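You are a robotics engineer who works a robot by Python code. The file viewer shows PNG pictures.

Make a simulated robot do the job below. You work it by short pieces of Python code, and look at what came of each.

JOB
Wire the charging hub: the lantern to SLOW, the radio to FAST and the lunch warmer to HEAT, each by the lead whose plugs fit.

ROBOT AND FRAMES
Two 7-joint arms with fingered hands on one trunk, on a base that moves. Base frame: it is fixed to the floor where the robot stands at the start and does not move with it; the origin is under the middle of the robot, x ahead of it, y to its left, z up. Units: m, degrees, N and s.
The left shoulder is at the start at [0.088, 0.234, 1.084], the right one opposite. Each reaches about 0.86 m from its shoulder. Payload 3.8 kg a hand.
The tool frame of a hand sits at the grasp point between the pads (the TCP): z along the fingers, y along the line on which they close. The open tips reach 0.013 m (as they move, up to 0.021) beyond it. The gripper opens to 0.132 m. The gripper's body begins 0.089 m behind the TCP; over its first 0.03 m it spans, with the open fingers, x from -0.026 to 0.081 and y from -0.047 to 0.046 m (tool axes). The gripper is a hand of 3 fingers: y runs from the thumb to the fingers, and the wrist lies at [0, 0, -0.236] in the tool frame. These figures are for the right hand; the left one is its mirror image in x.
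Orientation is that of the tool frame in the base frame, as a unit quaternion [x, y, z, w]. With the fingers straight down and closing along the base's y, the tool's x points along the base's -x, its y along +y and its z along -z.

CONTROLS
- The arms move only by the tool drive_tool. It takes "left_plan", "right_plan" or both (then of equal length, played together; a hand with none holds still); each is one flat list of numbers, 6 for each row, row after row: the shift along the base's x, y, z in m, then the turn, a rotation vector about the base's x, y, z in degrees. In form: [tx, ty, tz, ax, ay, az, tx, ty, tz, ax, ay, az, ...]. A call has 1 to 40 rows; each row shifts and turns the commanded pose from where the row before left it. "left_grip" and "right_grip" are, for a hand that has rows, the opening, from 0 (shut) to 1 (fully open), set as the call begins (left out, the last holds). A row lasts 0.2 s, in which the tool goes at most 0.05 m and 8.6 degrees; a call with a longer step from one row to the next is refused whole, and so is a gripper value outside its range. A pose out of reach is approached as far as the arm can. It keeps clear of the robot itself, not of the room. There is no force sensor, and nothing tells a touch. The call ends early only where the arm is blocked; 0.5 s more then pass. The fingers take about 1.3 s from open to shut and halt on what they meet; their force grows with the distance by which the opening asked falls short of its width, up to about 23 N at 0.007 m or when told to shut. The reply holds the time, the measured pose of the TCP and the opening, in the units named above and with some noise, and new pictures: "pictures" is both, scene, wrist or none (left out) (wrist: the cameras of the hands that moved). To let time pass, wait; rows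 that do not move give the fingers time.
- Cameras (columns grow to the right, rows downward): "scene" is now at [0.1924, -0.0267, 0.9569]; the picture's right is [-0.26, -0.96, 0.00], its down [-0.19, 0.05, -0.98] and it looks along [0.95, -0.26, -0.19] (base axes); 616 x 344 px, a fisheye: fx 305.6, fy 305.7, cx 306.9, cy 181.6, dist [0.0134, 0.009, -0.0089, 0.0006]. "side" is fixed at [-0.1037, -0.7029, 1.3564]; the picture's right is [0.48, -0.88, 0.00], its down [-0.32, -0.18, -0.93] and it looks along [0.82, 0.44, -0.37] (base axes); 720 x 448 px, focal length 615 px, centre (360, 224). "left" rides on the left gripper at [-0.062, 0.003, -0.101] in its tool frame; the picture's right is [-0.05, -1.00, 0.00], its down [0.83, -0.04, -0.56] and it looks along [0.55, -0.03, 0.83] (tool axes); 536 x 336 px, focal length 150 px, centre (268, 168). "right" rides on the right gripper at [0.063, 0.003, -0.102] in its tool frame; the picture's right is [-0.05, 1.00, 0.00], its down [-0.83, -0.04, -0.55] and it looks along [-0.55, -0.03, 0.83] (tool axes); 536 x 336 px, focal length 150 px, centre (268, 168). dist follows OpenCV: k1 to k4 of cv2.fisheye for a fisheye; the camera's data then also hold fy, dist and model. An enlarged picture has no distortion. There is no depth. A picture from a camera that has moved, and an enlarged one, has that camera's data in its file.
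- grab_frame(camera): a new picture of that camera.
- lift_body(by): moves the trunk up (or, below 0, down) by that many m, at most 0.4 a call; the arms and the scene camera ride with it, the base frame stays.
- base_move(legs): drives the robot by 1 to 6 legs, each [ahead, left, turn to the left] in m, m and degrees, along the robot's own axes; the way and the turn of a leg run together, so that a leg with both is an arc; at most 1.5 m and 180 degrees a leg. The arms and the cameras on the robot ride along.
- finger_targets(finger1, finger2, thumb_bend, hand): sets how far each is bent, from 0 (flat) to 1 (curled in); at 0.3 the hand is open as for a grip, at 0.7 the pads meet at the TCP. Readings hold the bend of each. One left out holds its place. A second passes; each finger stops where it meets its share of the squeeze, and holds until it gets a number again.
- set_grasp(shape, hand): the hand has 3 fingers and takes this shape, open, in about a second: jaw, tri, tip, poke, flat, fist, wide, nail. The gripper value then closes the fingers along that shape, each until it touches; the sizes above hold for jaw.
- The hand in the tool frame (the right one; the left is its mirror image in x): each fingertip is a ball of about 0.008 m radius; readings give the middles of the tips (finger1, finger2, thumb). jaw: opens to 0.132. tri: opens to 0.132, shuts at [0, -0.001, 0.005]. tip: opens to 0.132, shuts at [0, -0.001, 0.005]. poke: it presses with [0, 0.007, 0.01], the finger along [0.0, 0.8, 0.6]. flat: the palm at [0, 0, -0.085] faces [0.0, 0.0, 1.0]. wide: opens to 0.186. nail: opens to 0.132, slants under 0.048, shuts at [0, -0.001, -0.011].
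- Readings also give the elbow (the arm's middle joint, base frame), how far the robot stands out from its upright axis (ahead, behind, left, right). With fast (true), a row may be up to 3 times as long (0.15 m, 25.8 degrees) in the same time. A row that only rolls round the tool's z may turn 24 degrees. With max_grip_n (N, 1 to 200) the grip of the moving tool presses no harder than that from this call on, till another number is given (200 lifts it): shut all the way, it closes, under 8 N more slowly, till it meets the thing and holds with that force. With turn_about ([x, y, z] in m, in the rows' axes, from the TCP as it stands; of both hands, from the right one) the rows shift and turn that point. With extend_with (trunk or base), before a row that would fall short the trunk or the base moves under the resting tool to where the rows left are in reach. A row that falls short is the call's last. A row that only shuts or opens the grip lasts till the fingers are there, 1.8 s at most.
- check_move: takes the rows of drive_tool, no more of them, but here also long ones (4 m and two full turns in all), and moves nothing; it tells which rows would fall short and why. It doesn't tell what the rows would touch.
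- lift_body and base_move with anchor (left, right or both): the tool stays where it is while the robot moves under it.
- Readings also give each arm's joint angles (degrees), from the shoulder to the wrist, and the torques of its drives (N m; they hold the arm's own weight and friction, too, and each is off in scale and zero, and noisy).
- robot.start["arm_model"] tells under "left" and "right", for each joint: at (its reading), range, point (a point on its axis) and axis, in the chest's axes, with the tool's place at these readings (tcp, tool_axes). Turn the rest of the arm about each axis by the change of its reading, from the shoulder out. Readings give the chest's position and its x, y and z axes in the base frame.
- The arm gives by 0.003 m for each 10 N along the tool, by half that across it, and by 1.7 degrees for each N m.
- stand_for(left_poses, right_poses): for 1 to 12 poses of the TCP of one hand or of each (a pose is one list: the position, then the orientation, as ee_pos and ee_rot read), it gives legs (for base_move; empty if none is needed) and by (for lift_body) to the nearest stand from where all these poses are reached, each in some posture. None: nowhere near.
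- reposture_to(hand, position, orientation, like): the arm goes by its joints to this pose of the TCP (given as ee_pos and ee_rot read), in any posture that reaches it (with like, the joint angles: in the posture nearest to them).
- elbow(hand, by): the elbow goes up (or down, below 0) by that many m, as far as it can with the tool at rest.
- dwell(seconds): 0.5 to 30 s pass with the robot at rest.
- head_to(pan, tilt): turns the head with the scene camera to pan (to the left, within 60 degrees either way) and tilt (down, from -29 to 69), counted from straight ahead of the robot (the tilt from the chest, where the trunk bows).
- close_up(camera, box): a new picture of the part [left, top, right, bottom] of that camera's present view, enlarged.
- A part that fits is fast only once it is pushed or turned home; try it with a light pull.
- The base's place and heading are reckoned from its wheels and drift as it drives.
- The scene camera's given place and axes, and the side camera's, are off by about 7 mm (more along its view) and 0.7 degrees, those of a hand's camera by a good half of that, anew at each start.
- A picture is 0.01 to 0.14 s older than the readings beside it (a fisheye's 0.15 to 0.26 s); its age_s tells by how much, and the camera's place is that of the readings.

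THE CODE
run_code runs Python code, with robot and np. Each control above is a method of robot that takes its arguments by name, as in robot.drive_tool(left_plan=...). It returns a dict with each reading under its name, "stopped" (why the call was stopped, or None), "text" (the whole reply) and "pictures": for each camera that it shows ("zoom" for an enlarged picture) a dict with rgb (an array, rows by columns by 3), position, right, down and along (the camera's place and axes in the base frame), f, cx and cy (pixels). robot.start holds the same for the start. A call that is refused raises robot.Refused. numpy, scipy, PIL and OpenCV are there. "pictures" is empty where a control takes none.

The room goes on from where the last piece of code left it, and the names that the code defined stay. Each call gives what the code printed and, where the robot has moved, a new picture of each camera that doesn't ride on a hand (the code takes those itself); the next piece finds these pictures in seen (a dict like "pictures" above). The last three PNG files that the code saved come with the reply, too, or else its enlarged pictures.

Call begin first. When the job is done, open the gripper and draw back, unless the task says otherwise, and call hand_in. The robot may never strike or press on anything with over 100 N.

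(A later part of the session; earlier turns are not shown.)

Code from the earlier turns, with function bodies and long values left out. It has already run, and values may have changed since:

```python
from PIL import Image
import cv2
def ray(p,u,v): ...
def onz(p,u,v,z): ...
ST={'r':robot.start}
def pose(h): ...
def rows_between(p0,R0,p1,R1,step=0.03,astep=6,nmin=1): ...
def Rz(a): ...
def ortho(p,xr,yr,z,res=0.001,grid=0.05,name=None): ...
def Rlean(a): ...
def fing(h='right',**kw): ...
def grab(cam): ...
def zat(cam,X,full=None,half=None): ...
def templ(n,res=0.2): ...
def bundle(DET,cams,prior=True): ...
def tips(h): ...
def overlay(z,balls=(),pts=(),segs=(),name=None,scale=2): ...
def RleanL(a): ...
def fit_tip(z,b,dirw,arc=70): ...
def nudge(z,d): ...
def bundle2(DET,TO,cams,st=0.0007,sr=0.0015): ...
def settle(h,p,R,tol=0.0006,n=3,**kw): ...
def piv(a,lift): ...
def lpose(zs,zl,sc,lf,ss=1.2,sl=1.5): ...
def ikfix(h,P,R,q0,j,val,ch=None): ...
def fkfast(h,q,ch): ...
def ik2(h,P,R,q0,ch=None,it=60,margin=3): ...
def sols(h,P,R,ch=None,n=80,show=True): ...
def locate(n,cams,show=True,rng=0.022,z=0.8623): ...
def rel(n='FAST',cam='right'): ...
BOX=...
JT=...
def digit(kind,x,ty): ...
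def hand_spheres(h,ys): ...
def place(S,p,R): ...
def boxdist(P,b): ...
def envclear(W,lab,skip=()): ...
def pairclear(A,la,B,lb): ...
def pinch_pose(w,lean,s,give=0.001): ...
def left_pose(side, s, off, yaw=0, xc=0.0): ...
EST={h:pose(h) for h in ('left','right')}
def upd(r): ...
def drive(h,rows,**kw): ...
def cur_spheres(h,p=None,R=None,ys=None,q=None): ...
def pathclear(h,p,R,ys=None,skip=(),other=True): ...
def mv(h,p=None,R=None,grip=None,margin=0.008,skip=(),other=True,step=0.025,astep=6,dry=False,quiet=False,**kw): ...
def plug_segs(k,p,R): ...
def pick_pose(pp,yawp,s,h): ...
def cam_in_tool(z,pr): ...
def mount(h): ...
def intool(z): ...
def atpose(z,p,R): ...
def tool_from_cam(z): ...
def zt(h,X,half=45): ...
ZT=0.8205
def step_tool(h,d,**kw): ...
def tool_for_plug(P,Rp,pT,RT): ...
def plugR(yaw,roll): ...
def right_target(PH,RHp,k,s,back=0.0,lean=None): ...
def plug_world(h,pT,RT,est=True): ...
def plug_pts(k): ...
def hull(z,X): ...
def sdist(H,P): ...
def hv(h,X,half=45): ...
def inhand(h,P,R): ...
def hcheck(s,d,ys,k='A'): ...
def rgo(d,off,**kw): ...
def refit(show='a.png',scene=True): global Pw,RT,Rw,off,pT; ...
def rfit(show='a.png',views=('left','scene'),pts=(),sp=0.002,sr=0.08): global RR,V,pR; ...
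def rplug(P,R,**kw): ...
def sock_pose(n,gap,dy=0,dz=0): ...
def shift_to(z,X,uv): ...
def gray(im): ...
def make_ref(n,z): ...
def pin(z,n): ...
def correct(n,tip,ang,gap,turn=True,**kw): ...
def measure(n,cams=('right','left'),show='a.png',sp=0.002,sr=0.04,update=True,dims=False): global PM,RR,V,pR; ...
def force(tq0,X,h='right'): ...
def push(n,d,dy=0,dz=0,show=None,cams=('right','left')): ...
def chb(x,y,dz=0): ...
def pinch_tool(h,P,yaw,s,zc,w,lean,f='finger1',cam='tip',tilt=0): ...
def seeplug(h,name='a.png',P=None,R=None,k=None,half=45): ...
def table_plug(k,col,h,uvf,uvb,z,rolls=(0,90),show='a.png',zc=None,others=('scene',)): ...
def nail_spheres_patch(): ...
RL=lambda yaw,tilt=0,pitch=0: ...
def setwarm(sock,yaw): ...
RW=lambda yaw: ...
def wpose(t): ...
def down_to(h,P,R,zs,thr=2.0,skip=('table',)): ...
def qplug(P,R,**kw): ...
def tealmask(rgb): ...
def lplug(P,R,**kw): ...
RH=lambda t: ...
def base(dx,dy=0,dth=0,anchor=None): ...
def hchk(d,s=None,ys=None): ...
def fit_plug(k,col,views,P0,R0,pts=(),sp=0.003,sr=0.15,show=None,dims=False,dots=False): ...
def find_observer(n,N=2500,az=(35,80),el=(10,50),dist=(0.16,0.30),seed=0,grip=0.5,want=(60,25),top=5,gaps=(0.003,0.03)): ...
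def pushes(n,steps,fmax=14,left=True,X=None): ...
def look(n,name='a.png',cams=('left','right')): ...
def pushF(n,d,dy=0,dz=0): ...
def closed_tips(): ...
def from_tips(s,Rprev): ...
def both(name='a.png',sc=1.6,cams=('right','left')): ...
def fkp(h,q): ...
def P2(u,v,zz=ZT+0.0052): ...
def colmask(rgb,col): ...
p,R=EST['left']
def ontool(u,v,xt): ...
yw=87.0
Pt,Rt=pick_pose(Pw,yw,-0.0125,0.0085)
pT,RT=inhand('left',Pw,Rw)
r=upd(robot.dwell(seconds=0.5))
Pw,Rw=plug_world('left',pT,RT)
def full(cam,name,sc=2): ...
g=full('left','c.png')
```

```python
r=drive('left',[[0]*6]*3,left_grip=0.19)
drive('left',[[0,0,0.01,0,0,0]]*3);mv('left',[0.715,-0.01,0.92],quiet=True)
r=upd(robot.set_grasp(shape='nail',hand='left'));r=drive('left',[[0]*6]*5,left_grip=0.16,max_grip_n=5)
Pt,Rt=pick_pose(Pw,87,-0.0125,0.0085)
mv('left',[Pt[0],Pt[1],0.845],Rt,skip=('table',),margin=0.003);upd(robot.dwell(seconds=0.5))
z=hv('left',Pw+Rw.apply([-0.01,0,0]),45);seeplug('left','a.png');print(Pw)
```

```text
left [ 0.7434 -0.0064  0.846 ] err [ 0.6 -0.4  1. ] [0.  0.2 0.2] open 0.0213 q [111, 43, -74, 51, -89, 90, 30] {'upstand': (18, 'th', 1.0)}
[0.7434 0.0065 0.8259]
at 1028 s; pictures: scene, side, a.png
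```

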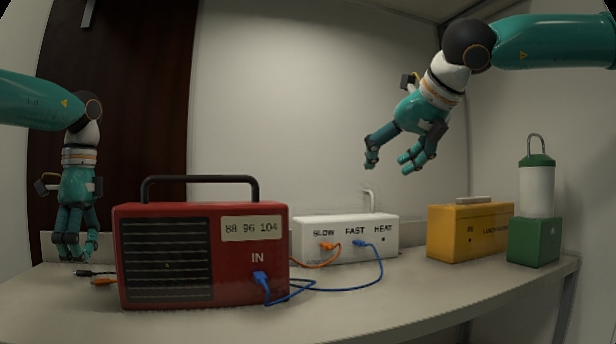

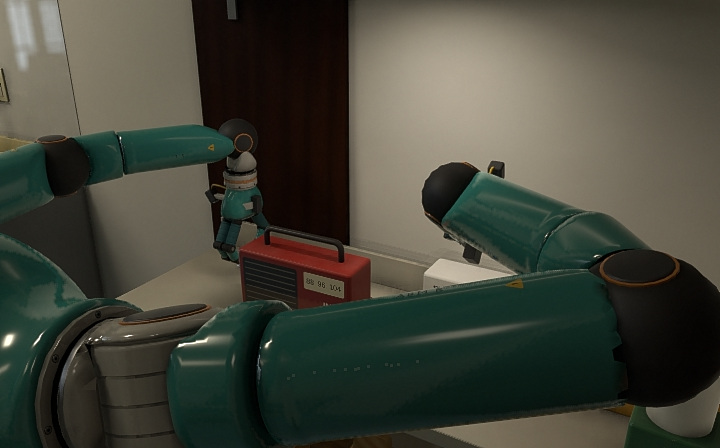

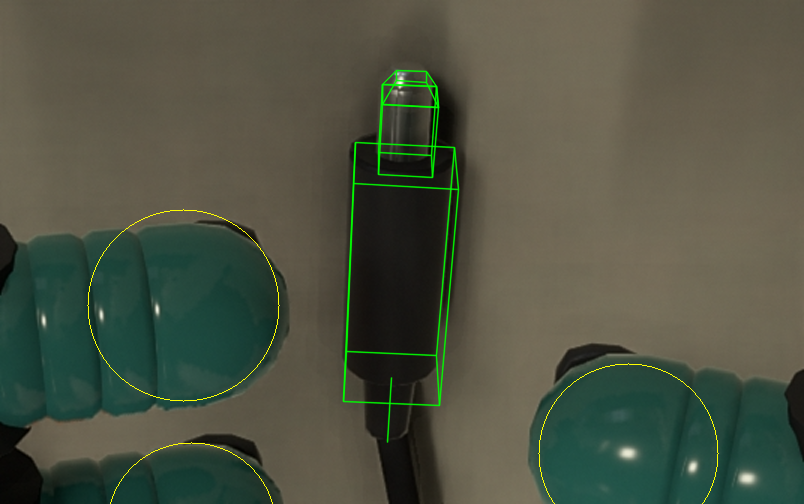

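```python
Pw=np.array([0.7432,0.0072,ZT+0.0055]);Rw=plugR(87,0);Pt,Rt=pick_pose(Pw,87,-0.0130,0.0085);Pt[0]-=0.0007
down_to('left',Pt,Rt,[0.828,0.823,0.820,0.8185,0.8175,0.8165,0.8155],thr=1.5) if False else None
def down2(h,P,R,zs,thr=1.5):
    p0,R0=EST[h];drive(h,rows_between(p0,R0,np.array([P[0],P[1],zs[0]]),R,0.008,3));r=upd(robot.dwell(seconds=0.5));tq=None
    for z_ in zs[1:]:
        p,_=EST[h];drive(h,[[P[0]-p[0],P[1]-p[1],z_-p[2],0,0,0]]);r=upd(robot.dwell(seconds=0.5))
        if tq is None: tq=np.array(r[h+'_joint torques'])
        F=force(tq,EST[h][0],h);print('  ',z_,r[h+'_ee_pos'],F.round(1))
        if F[2]<-thr: break
down2('left',Pt,Rt,[0.828,0.823,0.820,0.8185,0.8175,0.8165,0.8155])
pT,RT=inhand('left',Pw,Rw)
r=drive('left',[[0]*6],left_grip=0.0,max_grip_n=5);r=upd(robot.dwell(seconds=0.7));print(r['left_opening'],(np.array(r['left_fingertips'])*1000).round(1).tolist(),r['left_ee_pos'])
seeplug('left','a.png')
r=drive('left',[[0,0,0.008,0,0,0]]*3);r=upd(robot.dwell(seconds=0.5));print(r['left_opening'],(np.array(r['left_fingertips'])*1000).round(1).tolist())
Pw,Rw=plug_world('left',pT,RT);seeplug('left','b.png')
z=zat('scene',Pw,half=26);overlay(z,name='c.png',scale=1.2);
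```

```text
0.823 [0.7402, -0.0059, 0.8229] [0. 0. 0.]
   0.82 [0.7411, -0.006, 0.8197] [-0.4 -0.2  1. ]
   0.8185 [0.7426, -0.0051, 0.8184] [-0.1 -0.2  0.4]
   0.8175 [0.7423, -0.0054, 0.8164] [-0.1 -0.1 -0.4]
   0.8165 [0.7423, -0.0053, 0.8164] [-0.  -0.3 -0.2]
   0.8155 [0.7415, -0.0064, 0.8179] [-0.4 -0.6 -2.6]
0.008 [[-11.5, 11.2, -10.5], [12.3, 11.1, -11.5], [-0.6, -13.3, -12.6]] [0.7426, -0.0063, 0.8165]
0.0079 [[-11.5, 11.2, -10.5], [12.3, 11.1, -11.5], [-0.6, -13.3, -12.6]]
at 1039 s; pictures: scene, side, a.png, b.png, c.png
```

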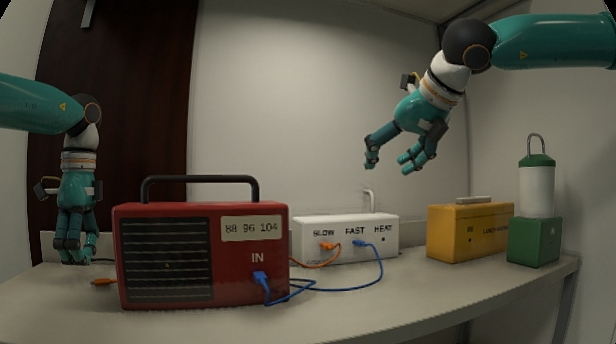

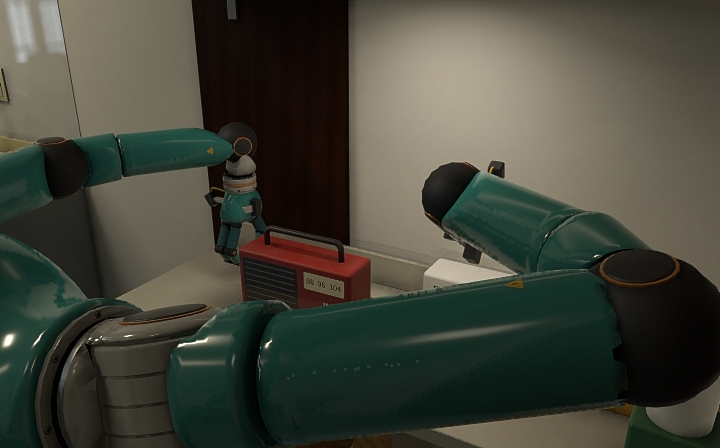

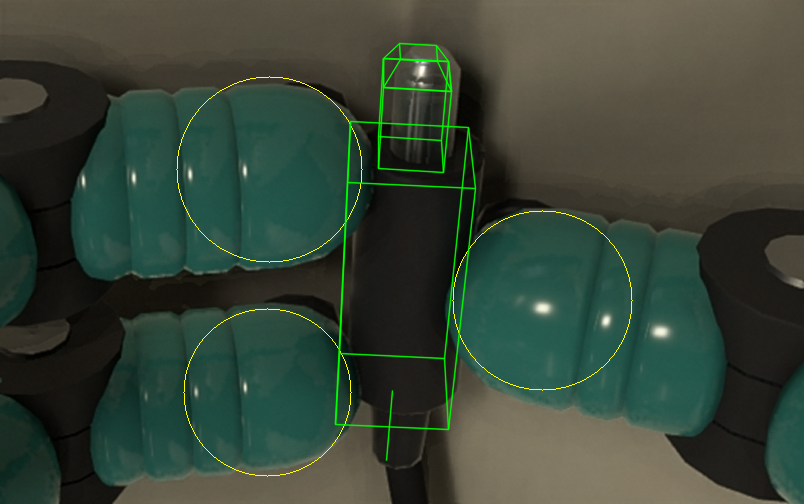

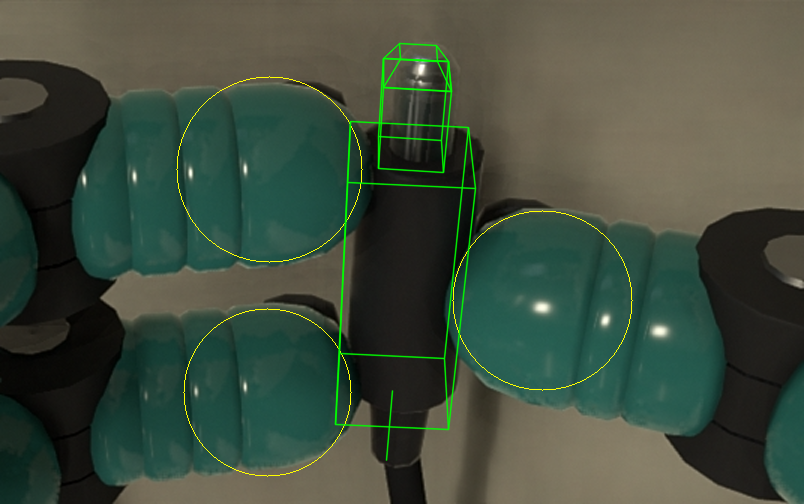

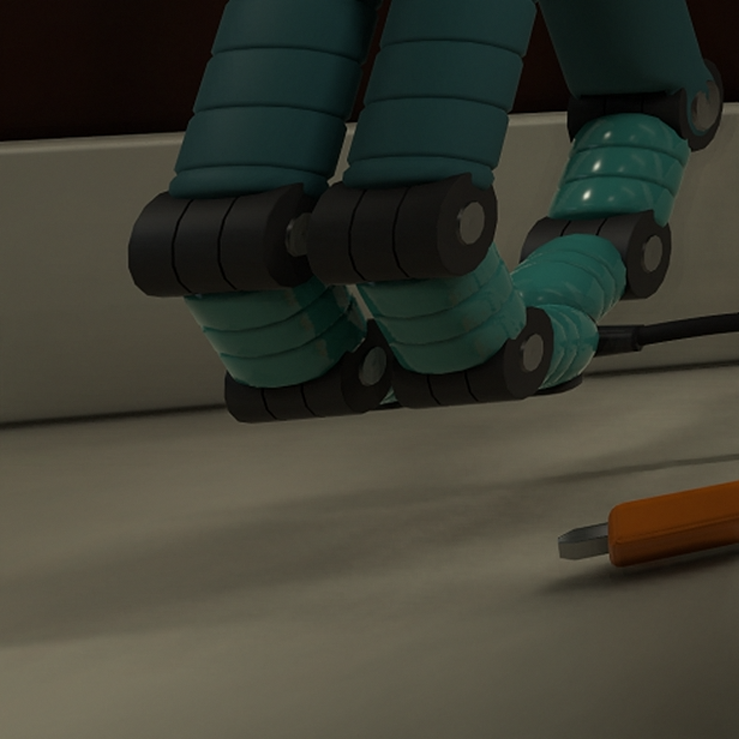

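```python
r=drive('left',[[0,0,0.008,0,0,0]]*2,left_grip=0.0,max_grip_n=8);print(r['left_opening'])
mv('right',[0.67,-0.585,1.03],Rz(-5)*Rlean(55))
WP=[([0.738,-0.06,0.97],RL(87,10)),([0.738,-0.15,1.0],RL(87,20,-10)),([0.738,-0.25,1.0],RL(87,25,-22)),([0.70,-0.36,1.0],RL(100,25,-28)),([0.62,-0.40,0.96],RL(135,15,-10)),([0.545,-0.39,0.89],RL(165)),([0.545,-0.39,0.82],RL(165))]
q=np.array(ST['r']['left_joint angles'])
B,lb,_=cur_spheres('right')
for p,R in WP:
    q,e,pts=ik2('left',np.array(p),R,q,margin=4);W,lab,_=cur_spheres('left',np.array(p),R,[0.03]*3,q)
    print(p,R.apply([0,0,1]).round(2),q.round(),round(e*1000,1),{k:(round(v[0]*1000),v[1]) for k,v in envclear(W,lab).items() if v[0]<0.03},round((np.linalg.norm(W[:,None,:3]-B[None,:,:3],axis=2)-W[:,None,3]-B[None,:,3]).min(),3))
```

```text
0.0066
right [ 0.6688 -0.584   1.0267] err [-1.2  1.  -3.3] [-0.   0.   0.3] open 0.052 q [100, 111, -67, 120, -117, 49, -32] {}
[0.738, -0.06, 0.97] [ 0.17  0.   -0.98] [122.  45. -71.  63. -91.  94.  42.] 0.1 {} 0.407
[0.738, -0.15, 1.0] [ 0.33 -0.17 -0.93] [123.  43. -68.  70. -93.  84.  51.] 0.0 {} 0.338
[0.738, -0.25, 1.0] [ 0.37 -0.37 -0.85] [121.  35. -65.  69. -95.  72.  53.] 0.0 {} 0.262
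[0.7, -0.36, 1.0] [ 0.45 -0.46 -0.77] [ 123.   26.  -67.   72. -105.   65.   80.] 0.0 {} 0.144
[0.62, -0.4, 0.96] [ 0.37 -0.12 -0.92] [ 130.    7.  -70.   58. -104.   86.  123.] 0.0 {} 0.092
[0.545, -0.39, 0.89] [ 0.  0. -1.] [124.   0. -67.  49. -93.  96. 150.] 0.0 {} 0.101
[0.545, -0.39, 0.82] [ 0.  0. -1.] [118.  -1. -71.  50. -97.  90. 150.] 0.0 {'table': (-14, 'f1')} 0.102
at 1041 s; pictures: scene, side
```

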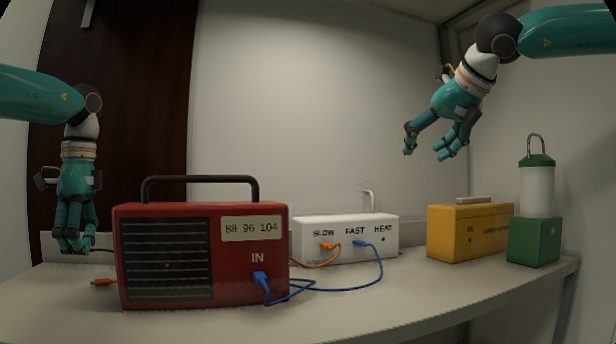

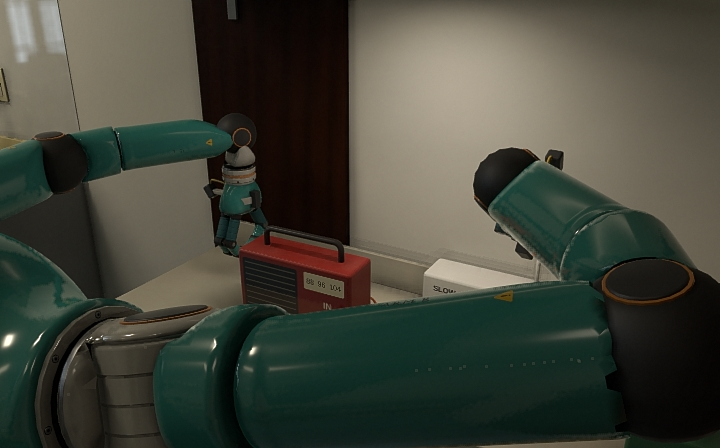

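```python
for p,R in WP[:4]:
    r=mv('left',p,R,step=0.02,astep=5)
upd(robot.dwell(seconds=0.5));Pw,Rw=plug_world('left',pT,RT);seeplug('left','a.png');g=full('left','b.png',1.6);g=full('right','c.png',1.6)
```

```text
left [ 0.7381 -0.061   0.9678] err [ 0.1 -1.  -2.2] [-0.   0.   0.3] open 0.0064 q [121, 45, -71, 64, -91, 94, 42] {'table': (23, 'f1', 0.0)}
left [ 0.7385 -0.15    1.0006] err [0.5 0.  0.6] [-0.   0.   0.1] open 0.0064 q [122, 43, -67, 71, -94, 84, 51] {}
left [ 0.7368 -0.2514  0.999 ] err [-1.2 -1.4 -1. ] [ 0.3 -0.1 -0.2] open 0.0064 q [121, 35, -64, 69, -96, 73, 53] {}
left [ 0.7001 -0.3608  0.9984] err [ 0.1 -0.8 -1.6] [-0.   0.   0.1] open 0.0063 q [122, 26, -67, 72, -106, 65, 80] {'rhandle': (23, 'f1', 0.67)}
at 1049 s; pictures: scene, side, a.png, b.png, c.png
```

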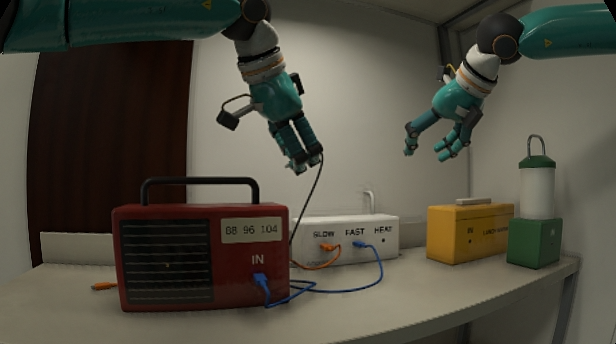

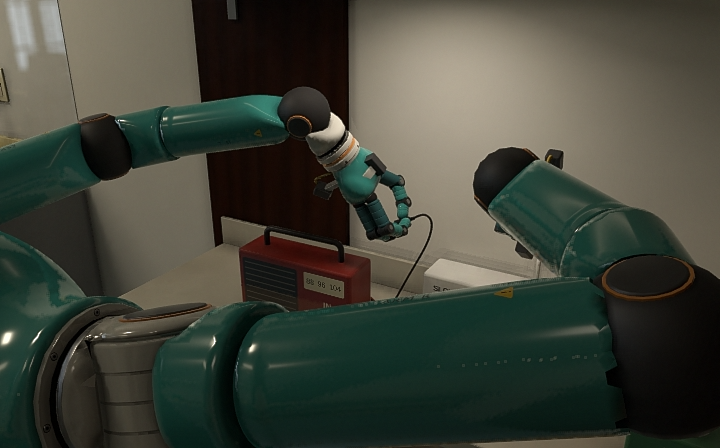

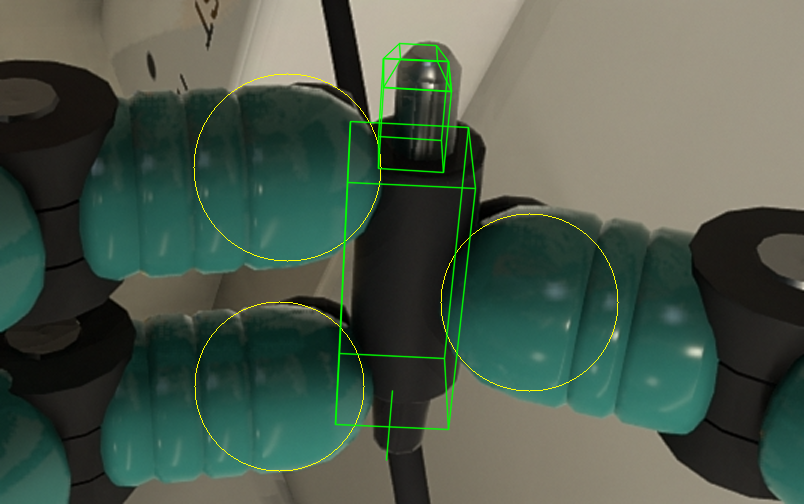

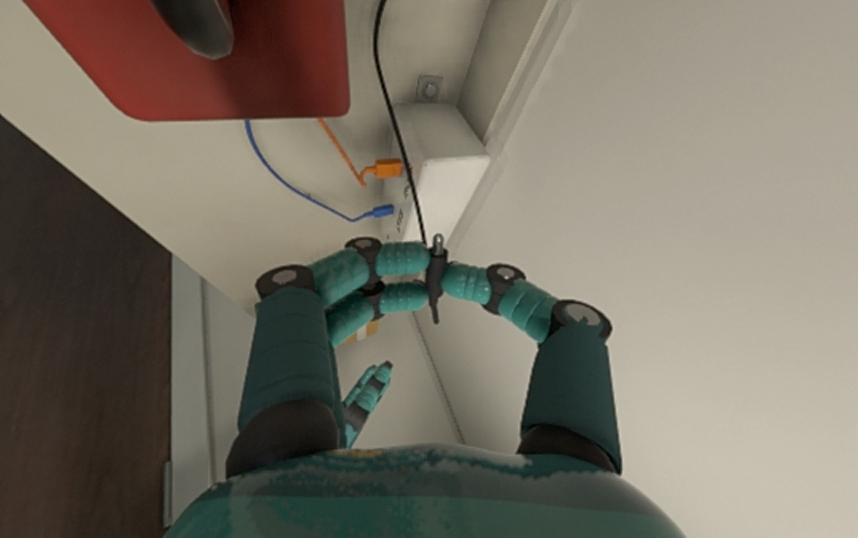

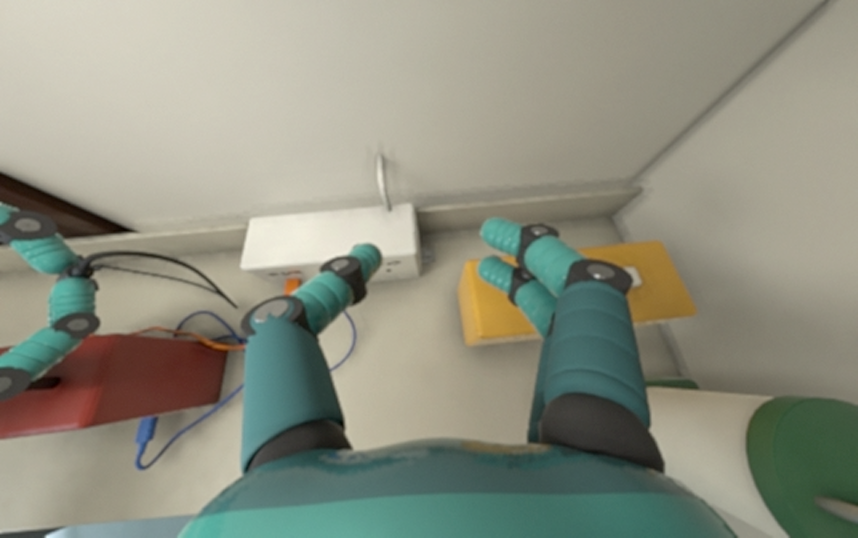

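```python
for p,R in WP[4:6]:
    r=mv('left',p,R,step=0.02,astep=5)
upd(robot.dwell(seconds=0.5));g=full('left','b.png',1.6)
ortho(g,(0.46,0.76),(-0.58,-0.22),ZT+0.002,res=0.0005,name='a.png');
```

```text
left [ 0.6219 -0.3984  0.96  ] err [1.9 1.6 0. ] [-0.1 -0.1  0. ] open 0.0058 q [129, 8, -70, 59, -105, 86, 123] {}
left [ 0.5466 -0.388   0.8917] err [1.6 2.  1.7] [0.3 0.2 0.4] open 0.0058 q [124, 0, -66, 49, -94, 97, 150] {}
at 1054 s; pictures: scene, side, b.png, a.png
```

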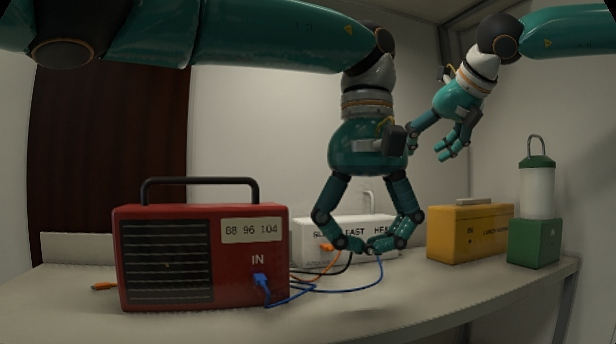

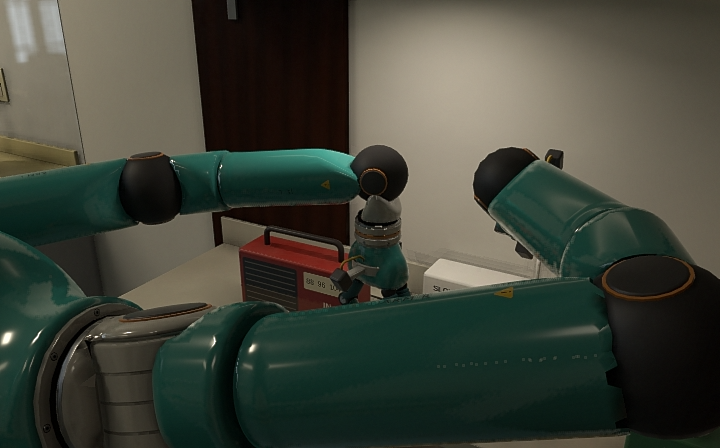

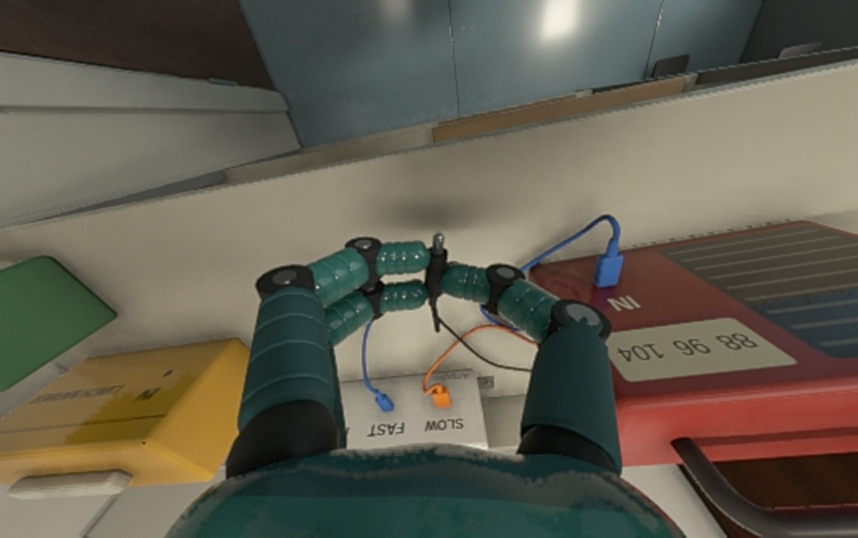

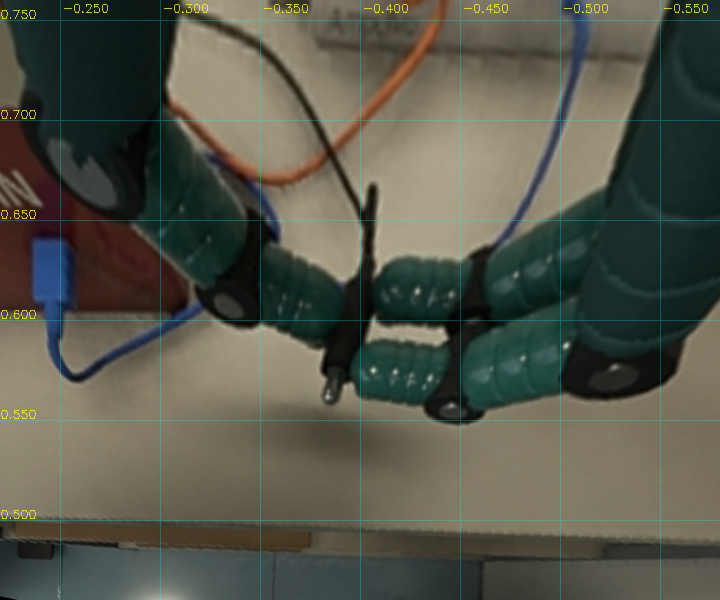

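```python
down2('left',[0.555,-0.392],RL(160),[0.83,0.824,0.821,0.8195,0.818,0.817,0.816],thr=1.5)
r=drive('left',[[0]*6]*3,left_grip=0.09);r=drive('left',[[0]*6]*3,left_grip=0.16);
Pw,Rw=plug_world('left',pT,RT);K1=(Pw.copy(),Rw)
drive('left',[[0,0,0.008,0,0,0]]*4);upd(robot.dwell(seconds=0.7));seeplug('left','a.png');g=full('left','b.png',1.6);print(Pw)
```

```text
0.824 [0.5561, -0.3907, 0.8247] [0. 0. 0.]
   0.821 [0.5539, -0.3913, 0.8198] [ 0.2 -0.1 -1.5]
[ 0.5426 -0.3865  0.8304]
at 1063 s; pictures: scene, side, a.png, b.png
```

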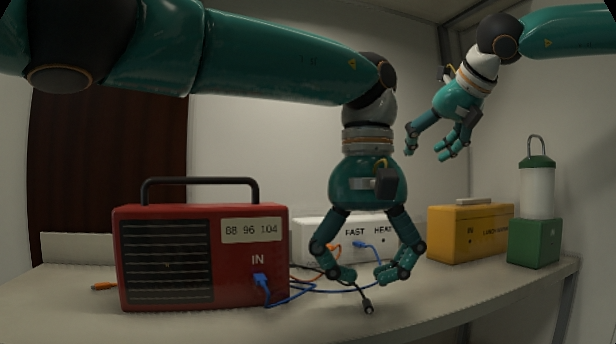

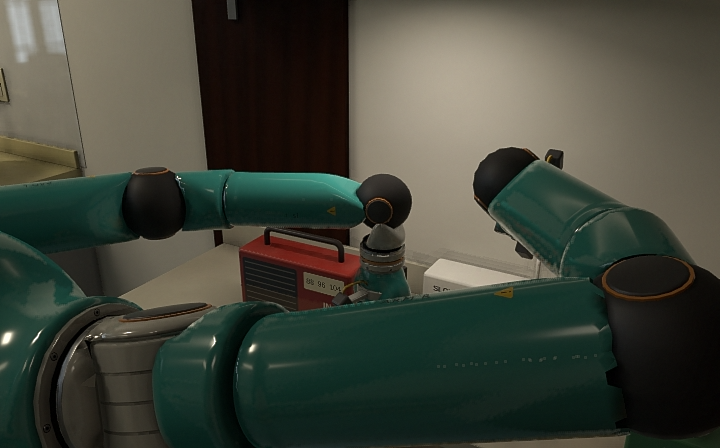

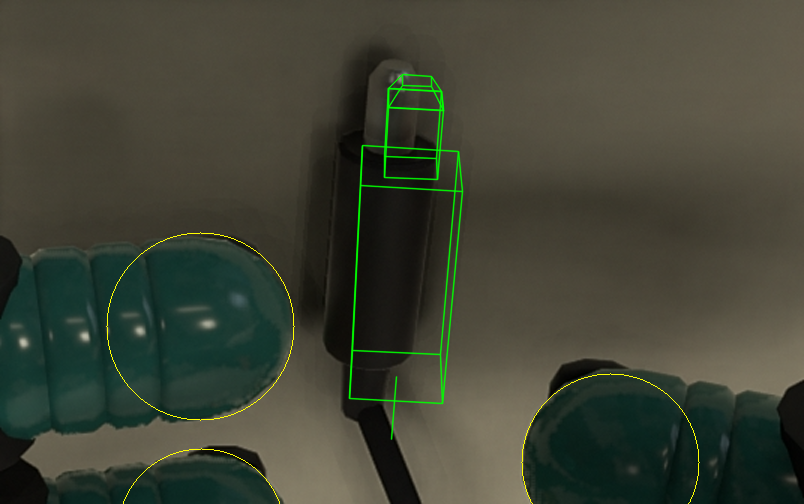

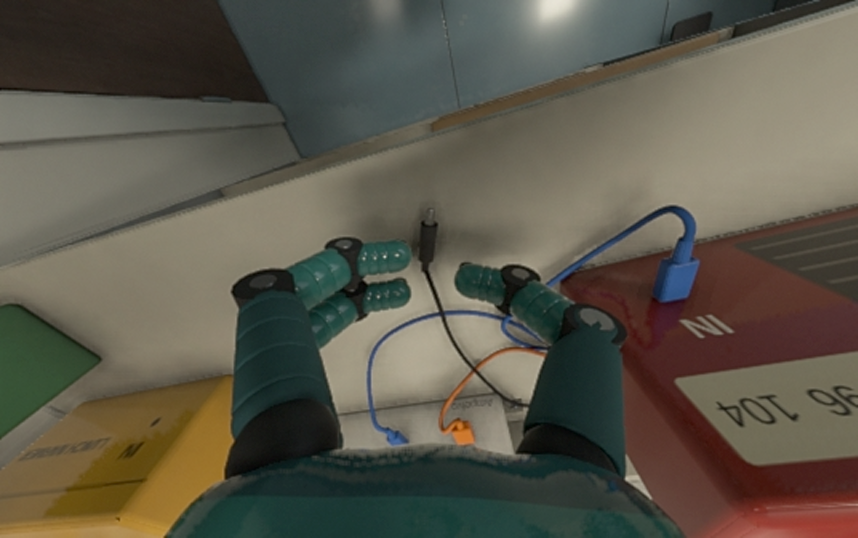

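```python
mv('left',[0.56,-0.38,0.93],RL(150),quiet=True);mv('left',[0.60,-0.33,1.02],RL(120,15,-15),quiet=True);mv('left',[0.71,-0.10,1.02],RL(88,15),quiet=True)
r=mv('left',[0.735,-0.06,0.93],RL(88,5));upd(robot.dwell(seconds=0.5))
g=full('left','b.png',1.6);ortho(g,(0.66,0.84),(-0.2,0.0),ZT+0.005,res=0.0003,grid=0.02,name='a.png');print(r['left_elbow'])
print(JT)
```

```text
left [ 0.735  -0.0611  0.9287] err [ 0.  -1.1 -1.3] [ 0.2 -0.1 -0.2] open 0.0205 q [116, 42, -68, 59, -93, 96, 40] {}
[0.4805, 0.1191, 1.1169]
{'f': {'t': [-0.01, 12.5, 22.8, 41, 74.5], 'd': [(20, -7), (27.6, -9.6), (37.6, -10.8), (52, -13.2), (68, -16)], 'k': [(35, -39), (41.2, -40.4), (48, -42.8), (55.6, -46.4), (55.6, -46.8)], 'b': (28, -88)}, 't': {'t': [-0.01, 12.3, 23.3, 42.2, 74.3], 'd': [(16, -13), (24, -14.4), (32.4, -15.2), (46, -16.4), (71, -16.4)], 'k': [(38, -40), (44.4, -41.2), (50.8, -42.8), (58.4, -48.8), (56.4, -46.8)], 'b': (31, -88)}}
at 1071 s; pictures: scene, side, b.png, a.png
```

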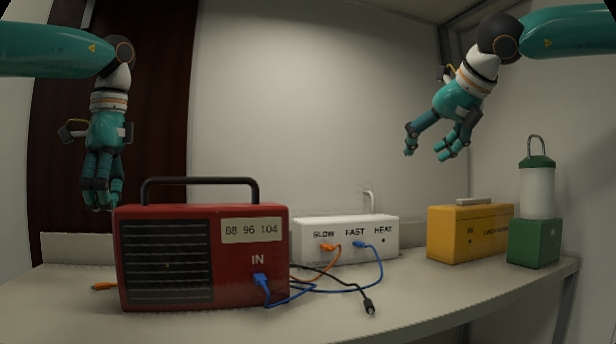

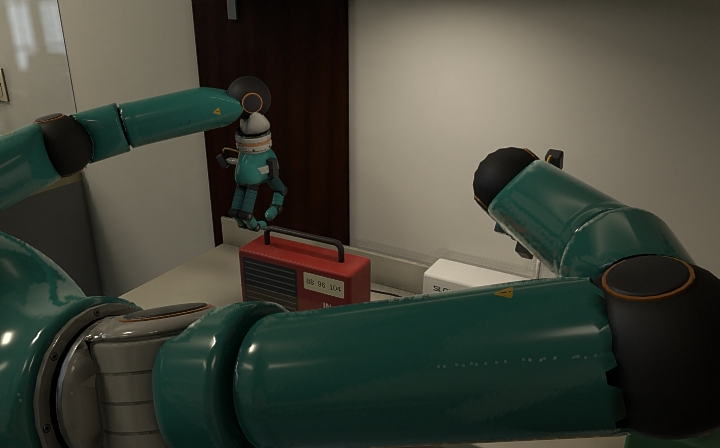

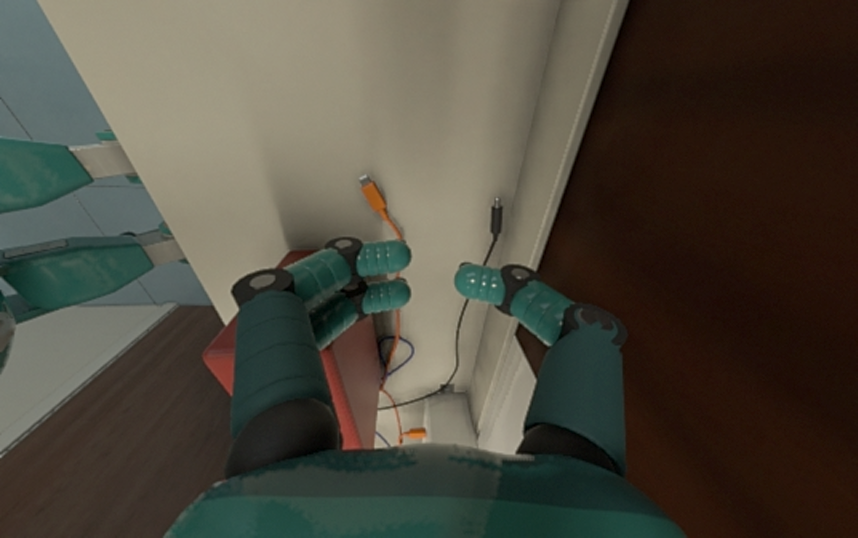

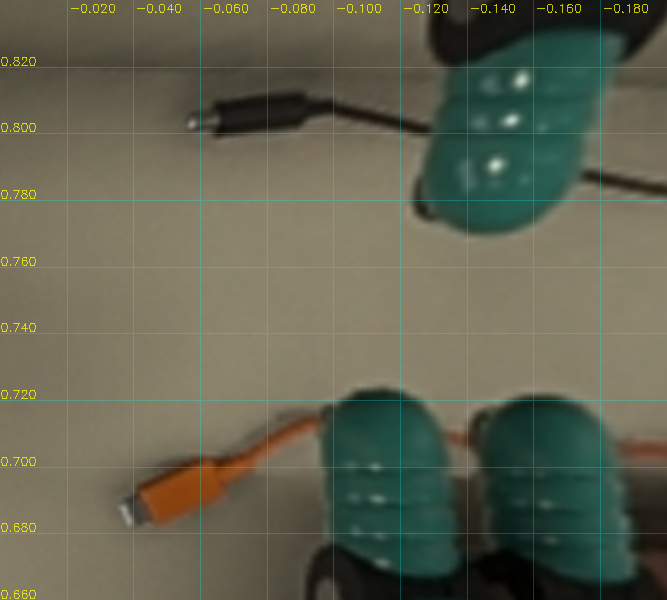

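```python
mv('left',[0.72,-0.04,0.93],RL(88,15),quiet=True)
r=fing('left',thumb_bend=0.45);r=fing('left',finger1=0.97,finger2=0.97);r=fing('left',finger1=0.97,finger2=0.97)
g=full('left','b.png',1.6)
z=hv('left',[0.805,-0.075,0.826],60);ortho(z,(0.77,0.84),(-0.13,-0.03),ZT+0.0052,res=0.00015,grid=0.01,name='a.png');
```

```text
left bend [0.69, 0.69, 0.45] tips [[-12.2, 19.2, -11.3], [11.4, 18.3, -10.2], [0.4, -35.2, -4.8]]
left bend [0.79, 0.79, 0.44] tips [[-12.2, 3.7, -18.4], [12.1, 3.8, -18.7], [-0.4, -37.2, -2.8]]
left bend [0.88, 0.88, 0.44] tips [[-11.7, -7.7, -27.2], [11.3, -8.9, -28.1], [0.1, -40.1, -0.4]]
at 1075 s; pictures: scene, side, b.png, a.png
```

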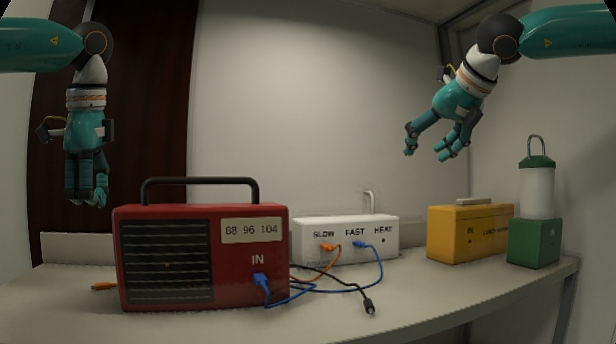

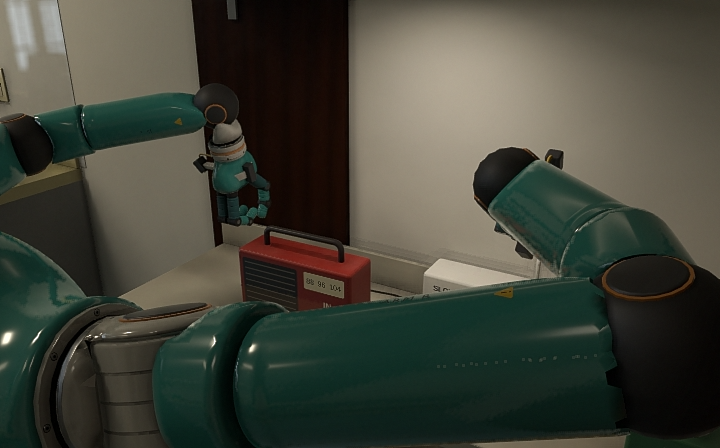

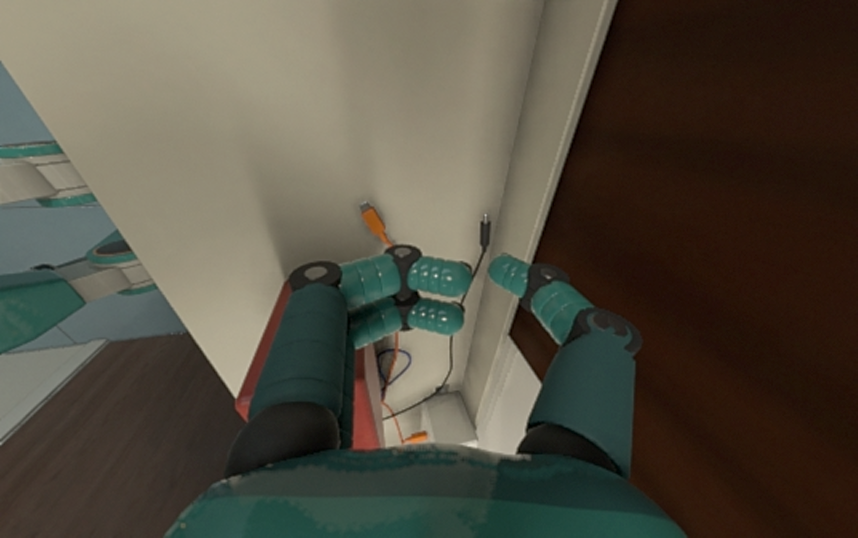

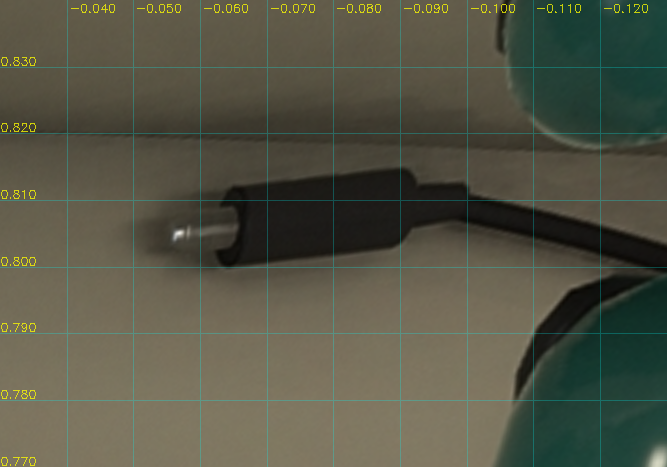

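```python
r=upd(robot.set_grasp(shape='jaw',hand='left'));r=drive('left',[[0]*6]*3,left_grip=0.6,max_grip_n=12)
r=fing('left',finger1=0.95,finger2=0.95,thumb_bend=0.43)
for i in range(4):
    r=fing('left',finger1=0.95,finger2=0.95)
    if r['left_bend'][0]>0.92: break
g=full('left','b.png',1.6)
print('thumb',r['left_fingertips'][2])
```

```text
left bend [0.64, 0.64, 0.45] tips [[-11.7, 19.9, 2.1], [12.0, 19.6, 0.8], [-0.4, -52.9, 5.4]]
left bend [0.82, 0.83, 0.42] tips [[-11.5, -10.3, -13.5], [11.9, -10.4, -13.9], [-0.4, -52.9, 5.4]]
left bend [0.93, 0.93, 0.39] tips [[-12.2, -21.4, -31.0], [11.9, -21.2, -30.3], [0.1, -48.5, 2.1]]
thumb [0.0001, -0.0485, 0.0021]
at 1082 s; pictures: scene, side, b.png
```

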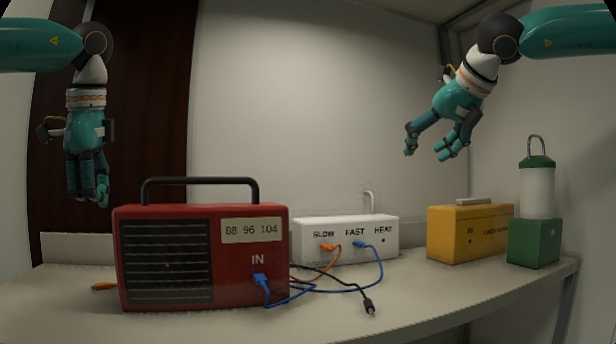

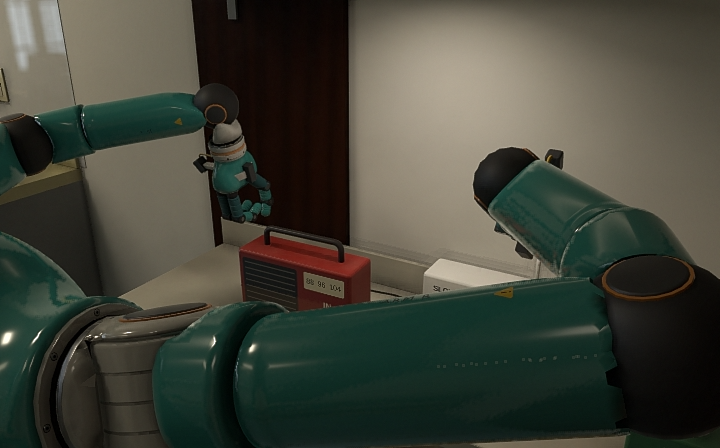

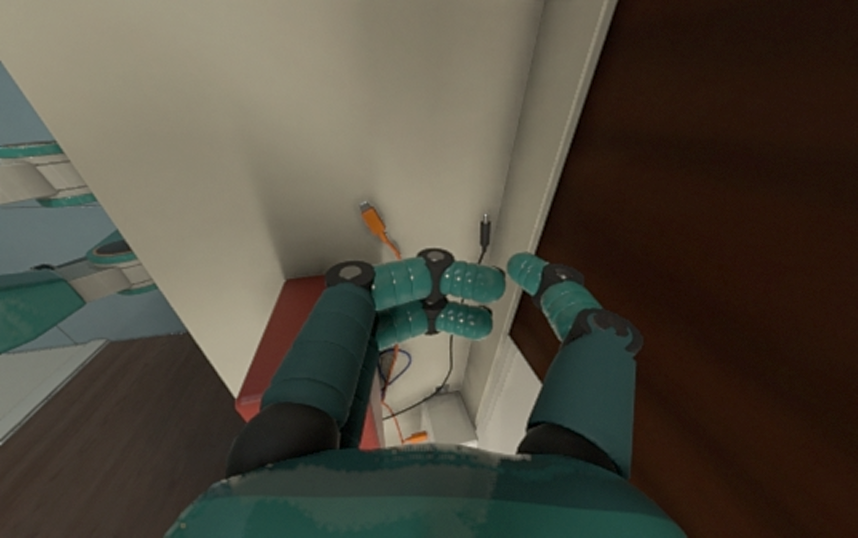

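```python
r=fing('left',thumb_bend=0.33,finger1=0.97,finger2=0.97);r=upd(robot.dwell(seconds=1.0));print(r['left_fingertips'])
TH=np.array(r['left_fingertips'][2]);RK=RL(88,10)
def th_to(X,R=None,step=0.006):
    R=R or RK;p0,R0=EST['left'];drive('left',rows_between(p0,R0,np.array(X)-R.apply(TH),R,step,3));r=upd(robot.dwell(seconds=0.5))
    X=EST['left'][0]+EST['left'][1].apply(r['left_fingertips'][2]);return X
print(th_to([0.795,-0.04,0.90],step=0.015),ST['r']['left_joint angles'])
print(th_to([0.803,-0.04,0.85],step=0.01));print(th_to([0.805,-0.04,0.838]));TL0=np.array(ST['r']['left_joint torques'])
def lv(X,name='a.png',half=60):
    p,R=EST['left'];T=p+R.apply(np.array(ST['r']['left_fingertips']));z=hv('left',X,half);z=dict(z);z['rgb']=(255*(z['rgb']/255.)**0.65).astype(np.uint8);overlay(z,T,name=name,scale=1.5);return z
z=lv([0.806,-0.06,0.826])
```

```text
left bend [0.97, 0.97, 0.32] tips [[-12.7, -21.4, -38.1], [11.6, -20.8, -38.1], [-1.0, -66.4, 4.1]]
[[-0.0127, -0.0214, -0.0381], [0.0116, -0.0208, -0.0381], [-0.0003, -0.0691, 0.0036]]
[ 0.7954 -0.0401  0.9002] [110.5, 48.9, -68.0, 73.2, -97.2, 89.2, 46.5]
[ 0.8033 -0.0397  0.8501]
[ 0.805  -0.0402  0.8377]
at 1089 s; pictures: scene, side, a.png
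```

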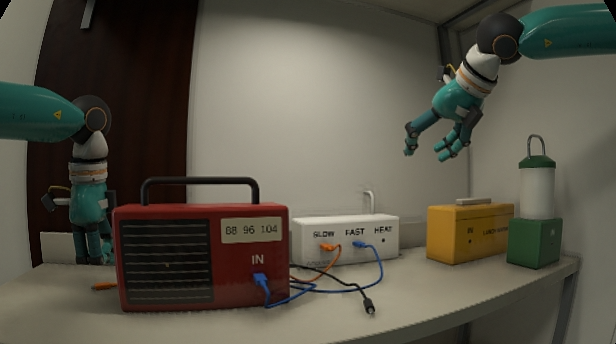

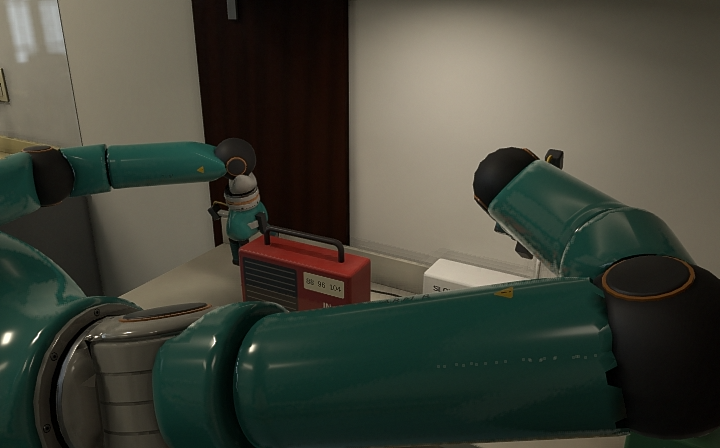

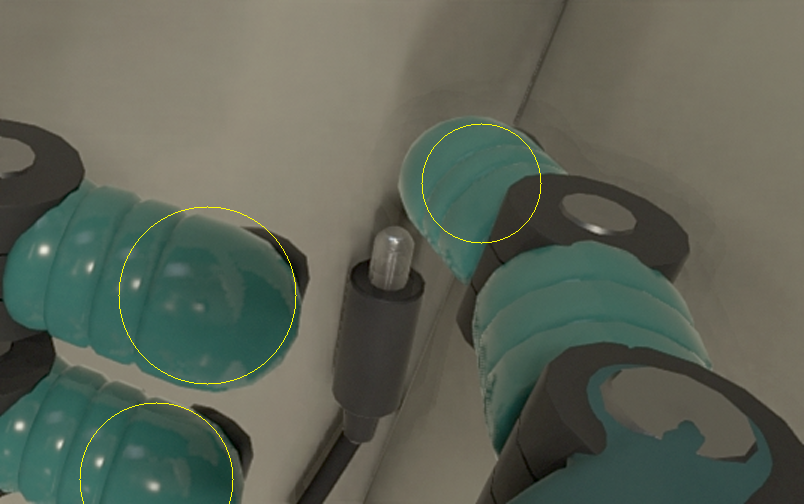

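```python
for x in (0.807,0.809,0.8105,0.812,0.8135):
    X=th_to([x,-0.042,0.834]);F=force(TL0,X,'left');print(X,F.round(1))
    if F[0]>1.2: break
xc=x-0.001
for z_ in (0.832,0.8305,0.829,0.828):
    X=th_to([xc,-0.042,z_]);F=force(TL0,X,'left');print(X,F.round(1))
    if F[2]<-1.2: break
zc=z_+0.001
z=lv([0.806,-0.06,0.826])
```

```text
[ 0.8068 -0.0417  0.834 ] [-0.  -0.2 -0. ]
[ 0.809  -0.0423  0.8338] [ 0.4 -0.2 -0.6]
[ 0.8105 -0.0418  0.8336] [ 0.1 -0.4 -0.1]
[ 0.8116 -0.0419  0.834 ] [ 0.3 -0.3 -1. ]
[ 0.8135 -0.0422  0.8337] [ 0.5 -0.1 -0.8]
[ 0.8127 -0.0423  0.8321] [ 0.1 -0.1 -0.7]
[ 0.8126 -0.0425  0.8305] [-0.  -0.2 -0.4]
[ 0.8127 -0.0423  0.8292] [-0.1 -0.3 -0.6]
[ 0.812  -0.0419  0.83  ] [ 0.7 -0.2 -0.6]
at 1098 s; pictures: scene, side, a.png
```

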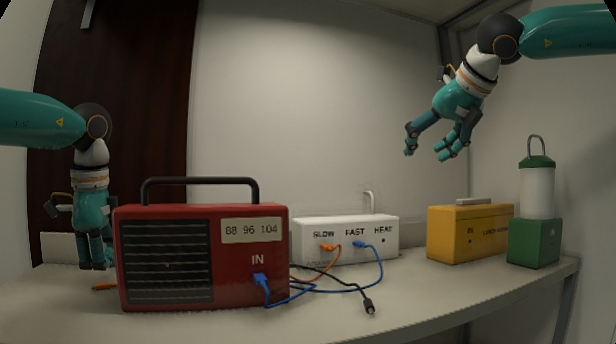

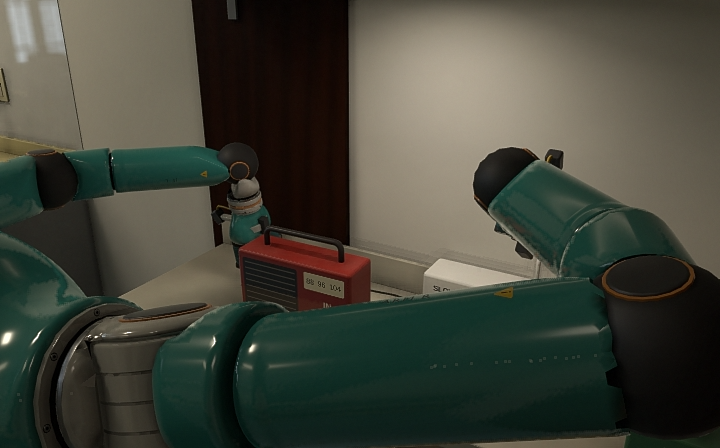

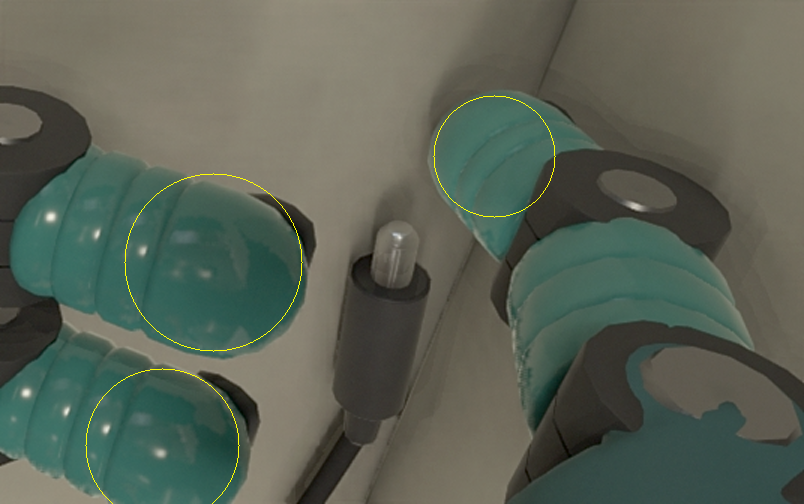

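```python
print(th_to([0.812,-0.057,0.8295],step=0.002));z=lv([0.806,-0.06,0.826],'a.png')
print(th_to([0.800,-0.063,0.8295],step=0.002));z=lv([0.80,-0.07,0.826],'b.png');print(force(TL0,EST['left'][0],'left').round(1))
```

```text
[ 0.8112 -0.0582  0.8291]
[ 0.7991 -0.0643  0.8292]
[-0.1 -0.1 -0.8]
at 1104 s; pictures: scene, side, a.png, b.png
```

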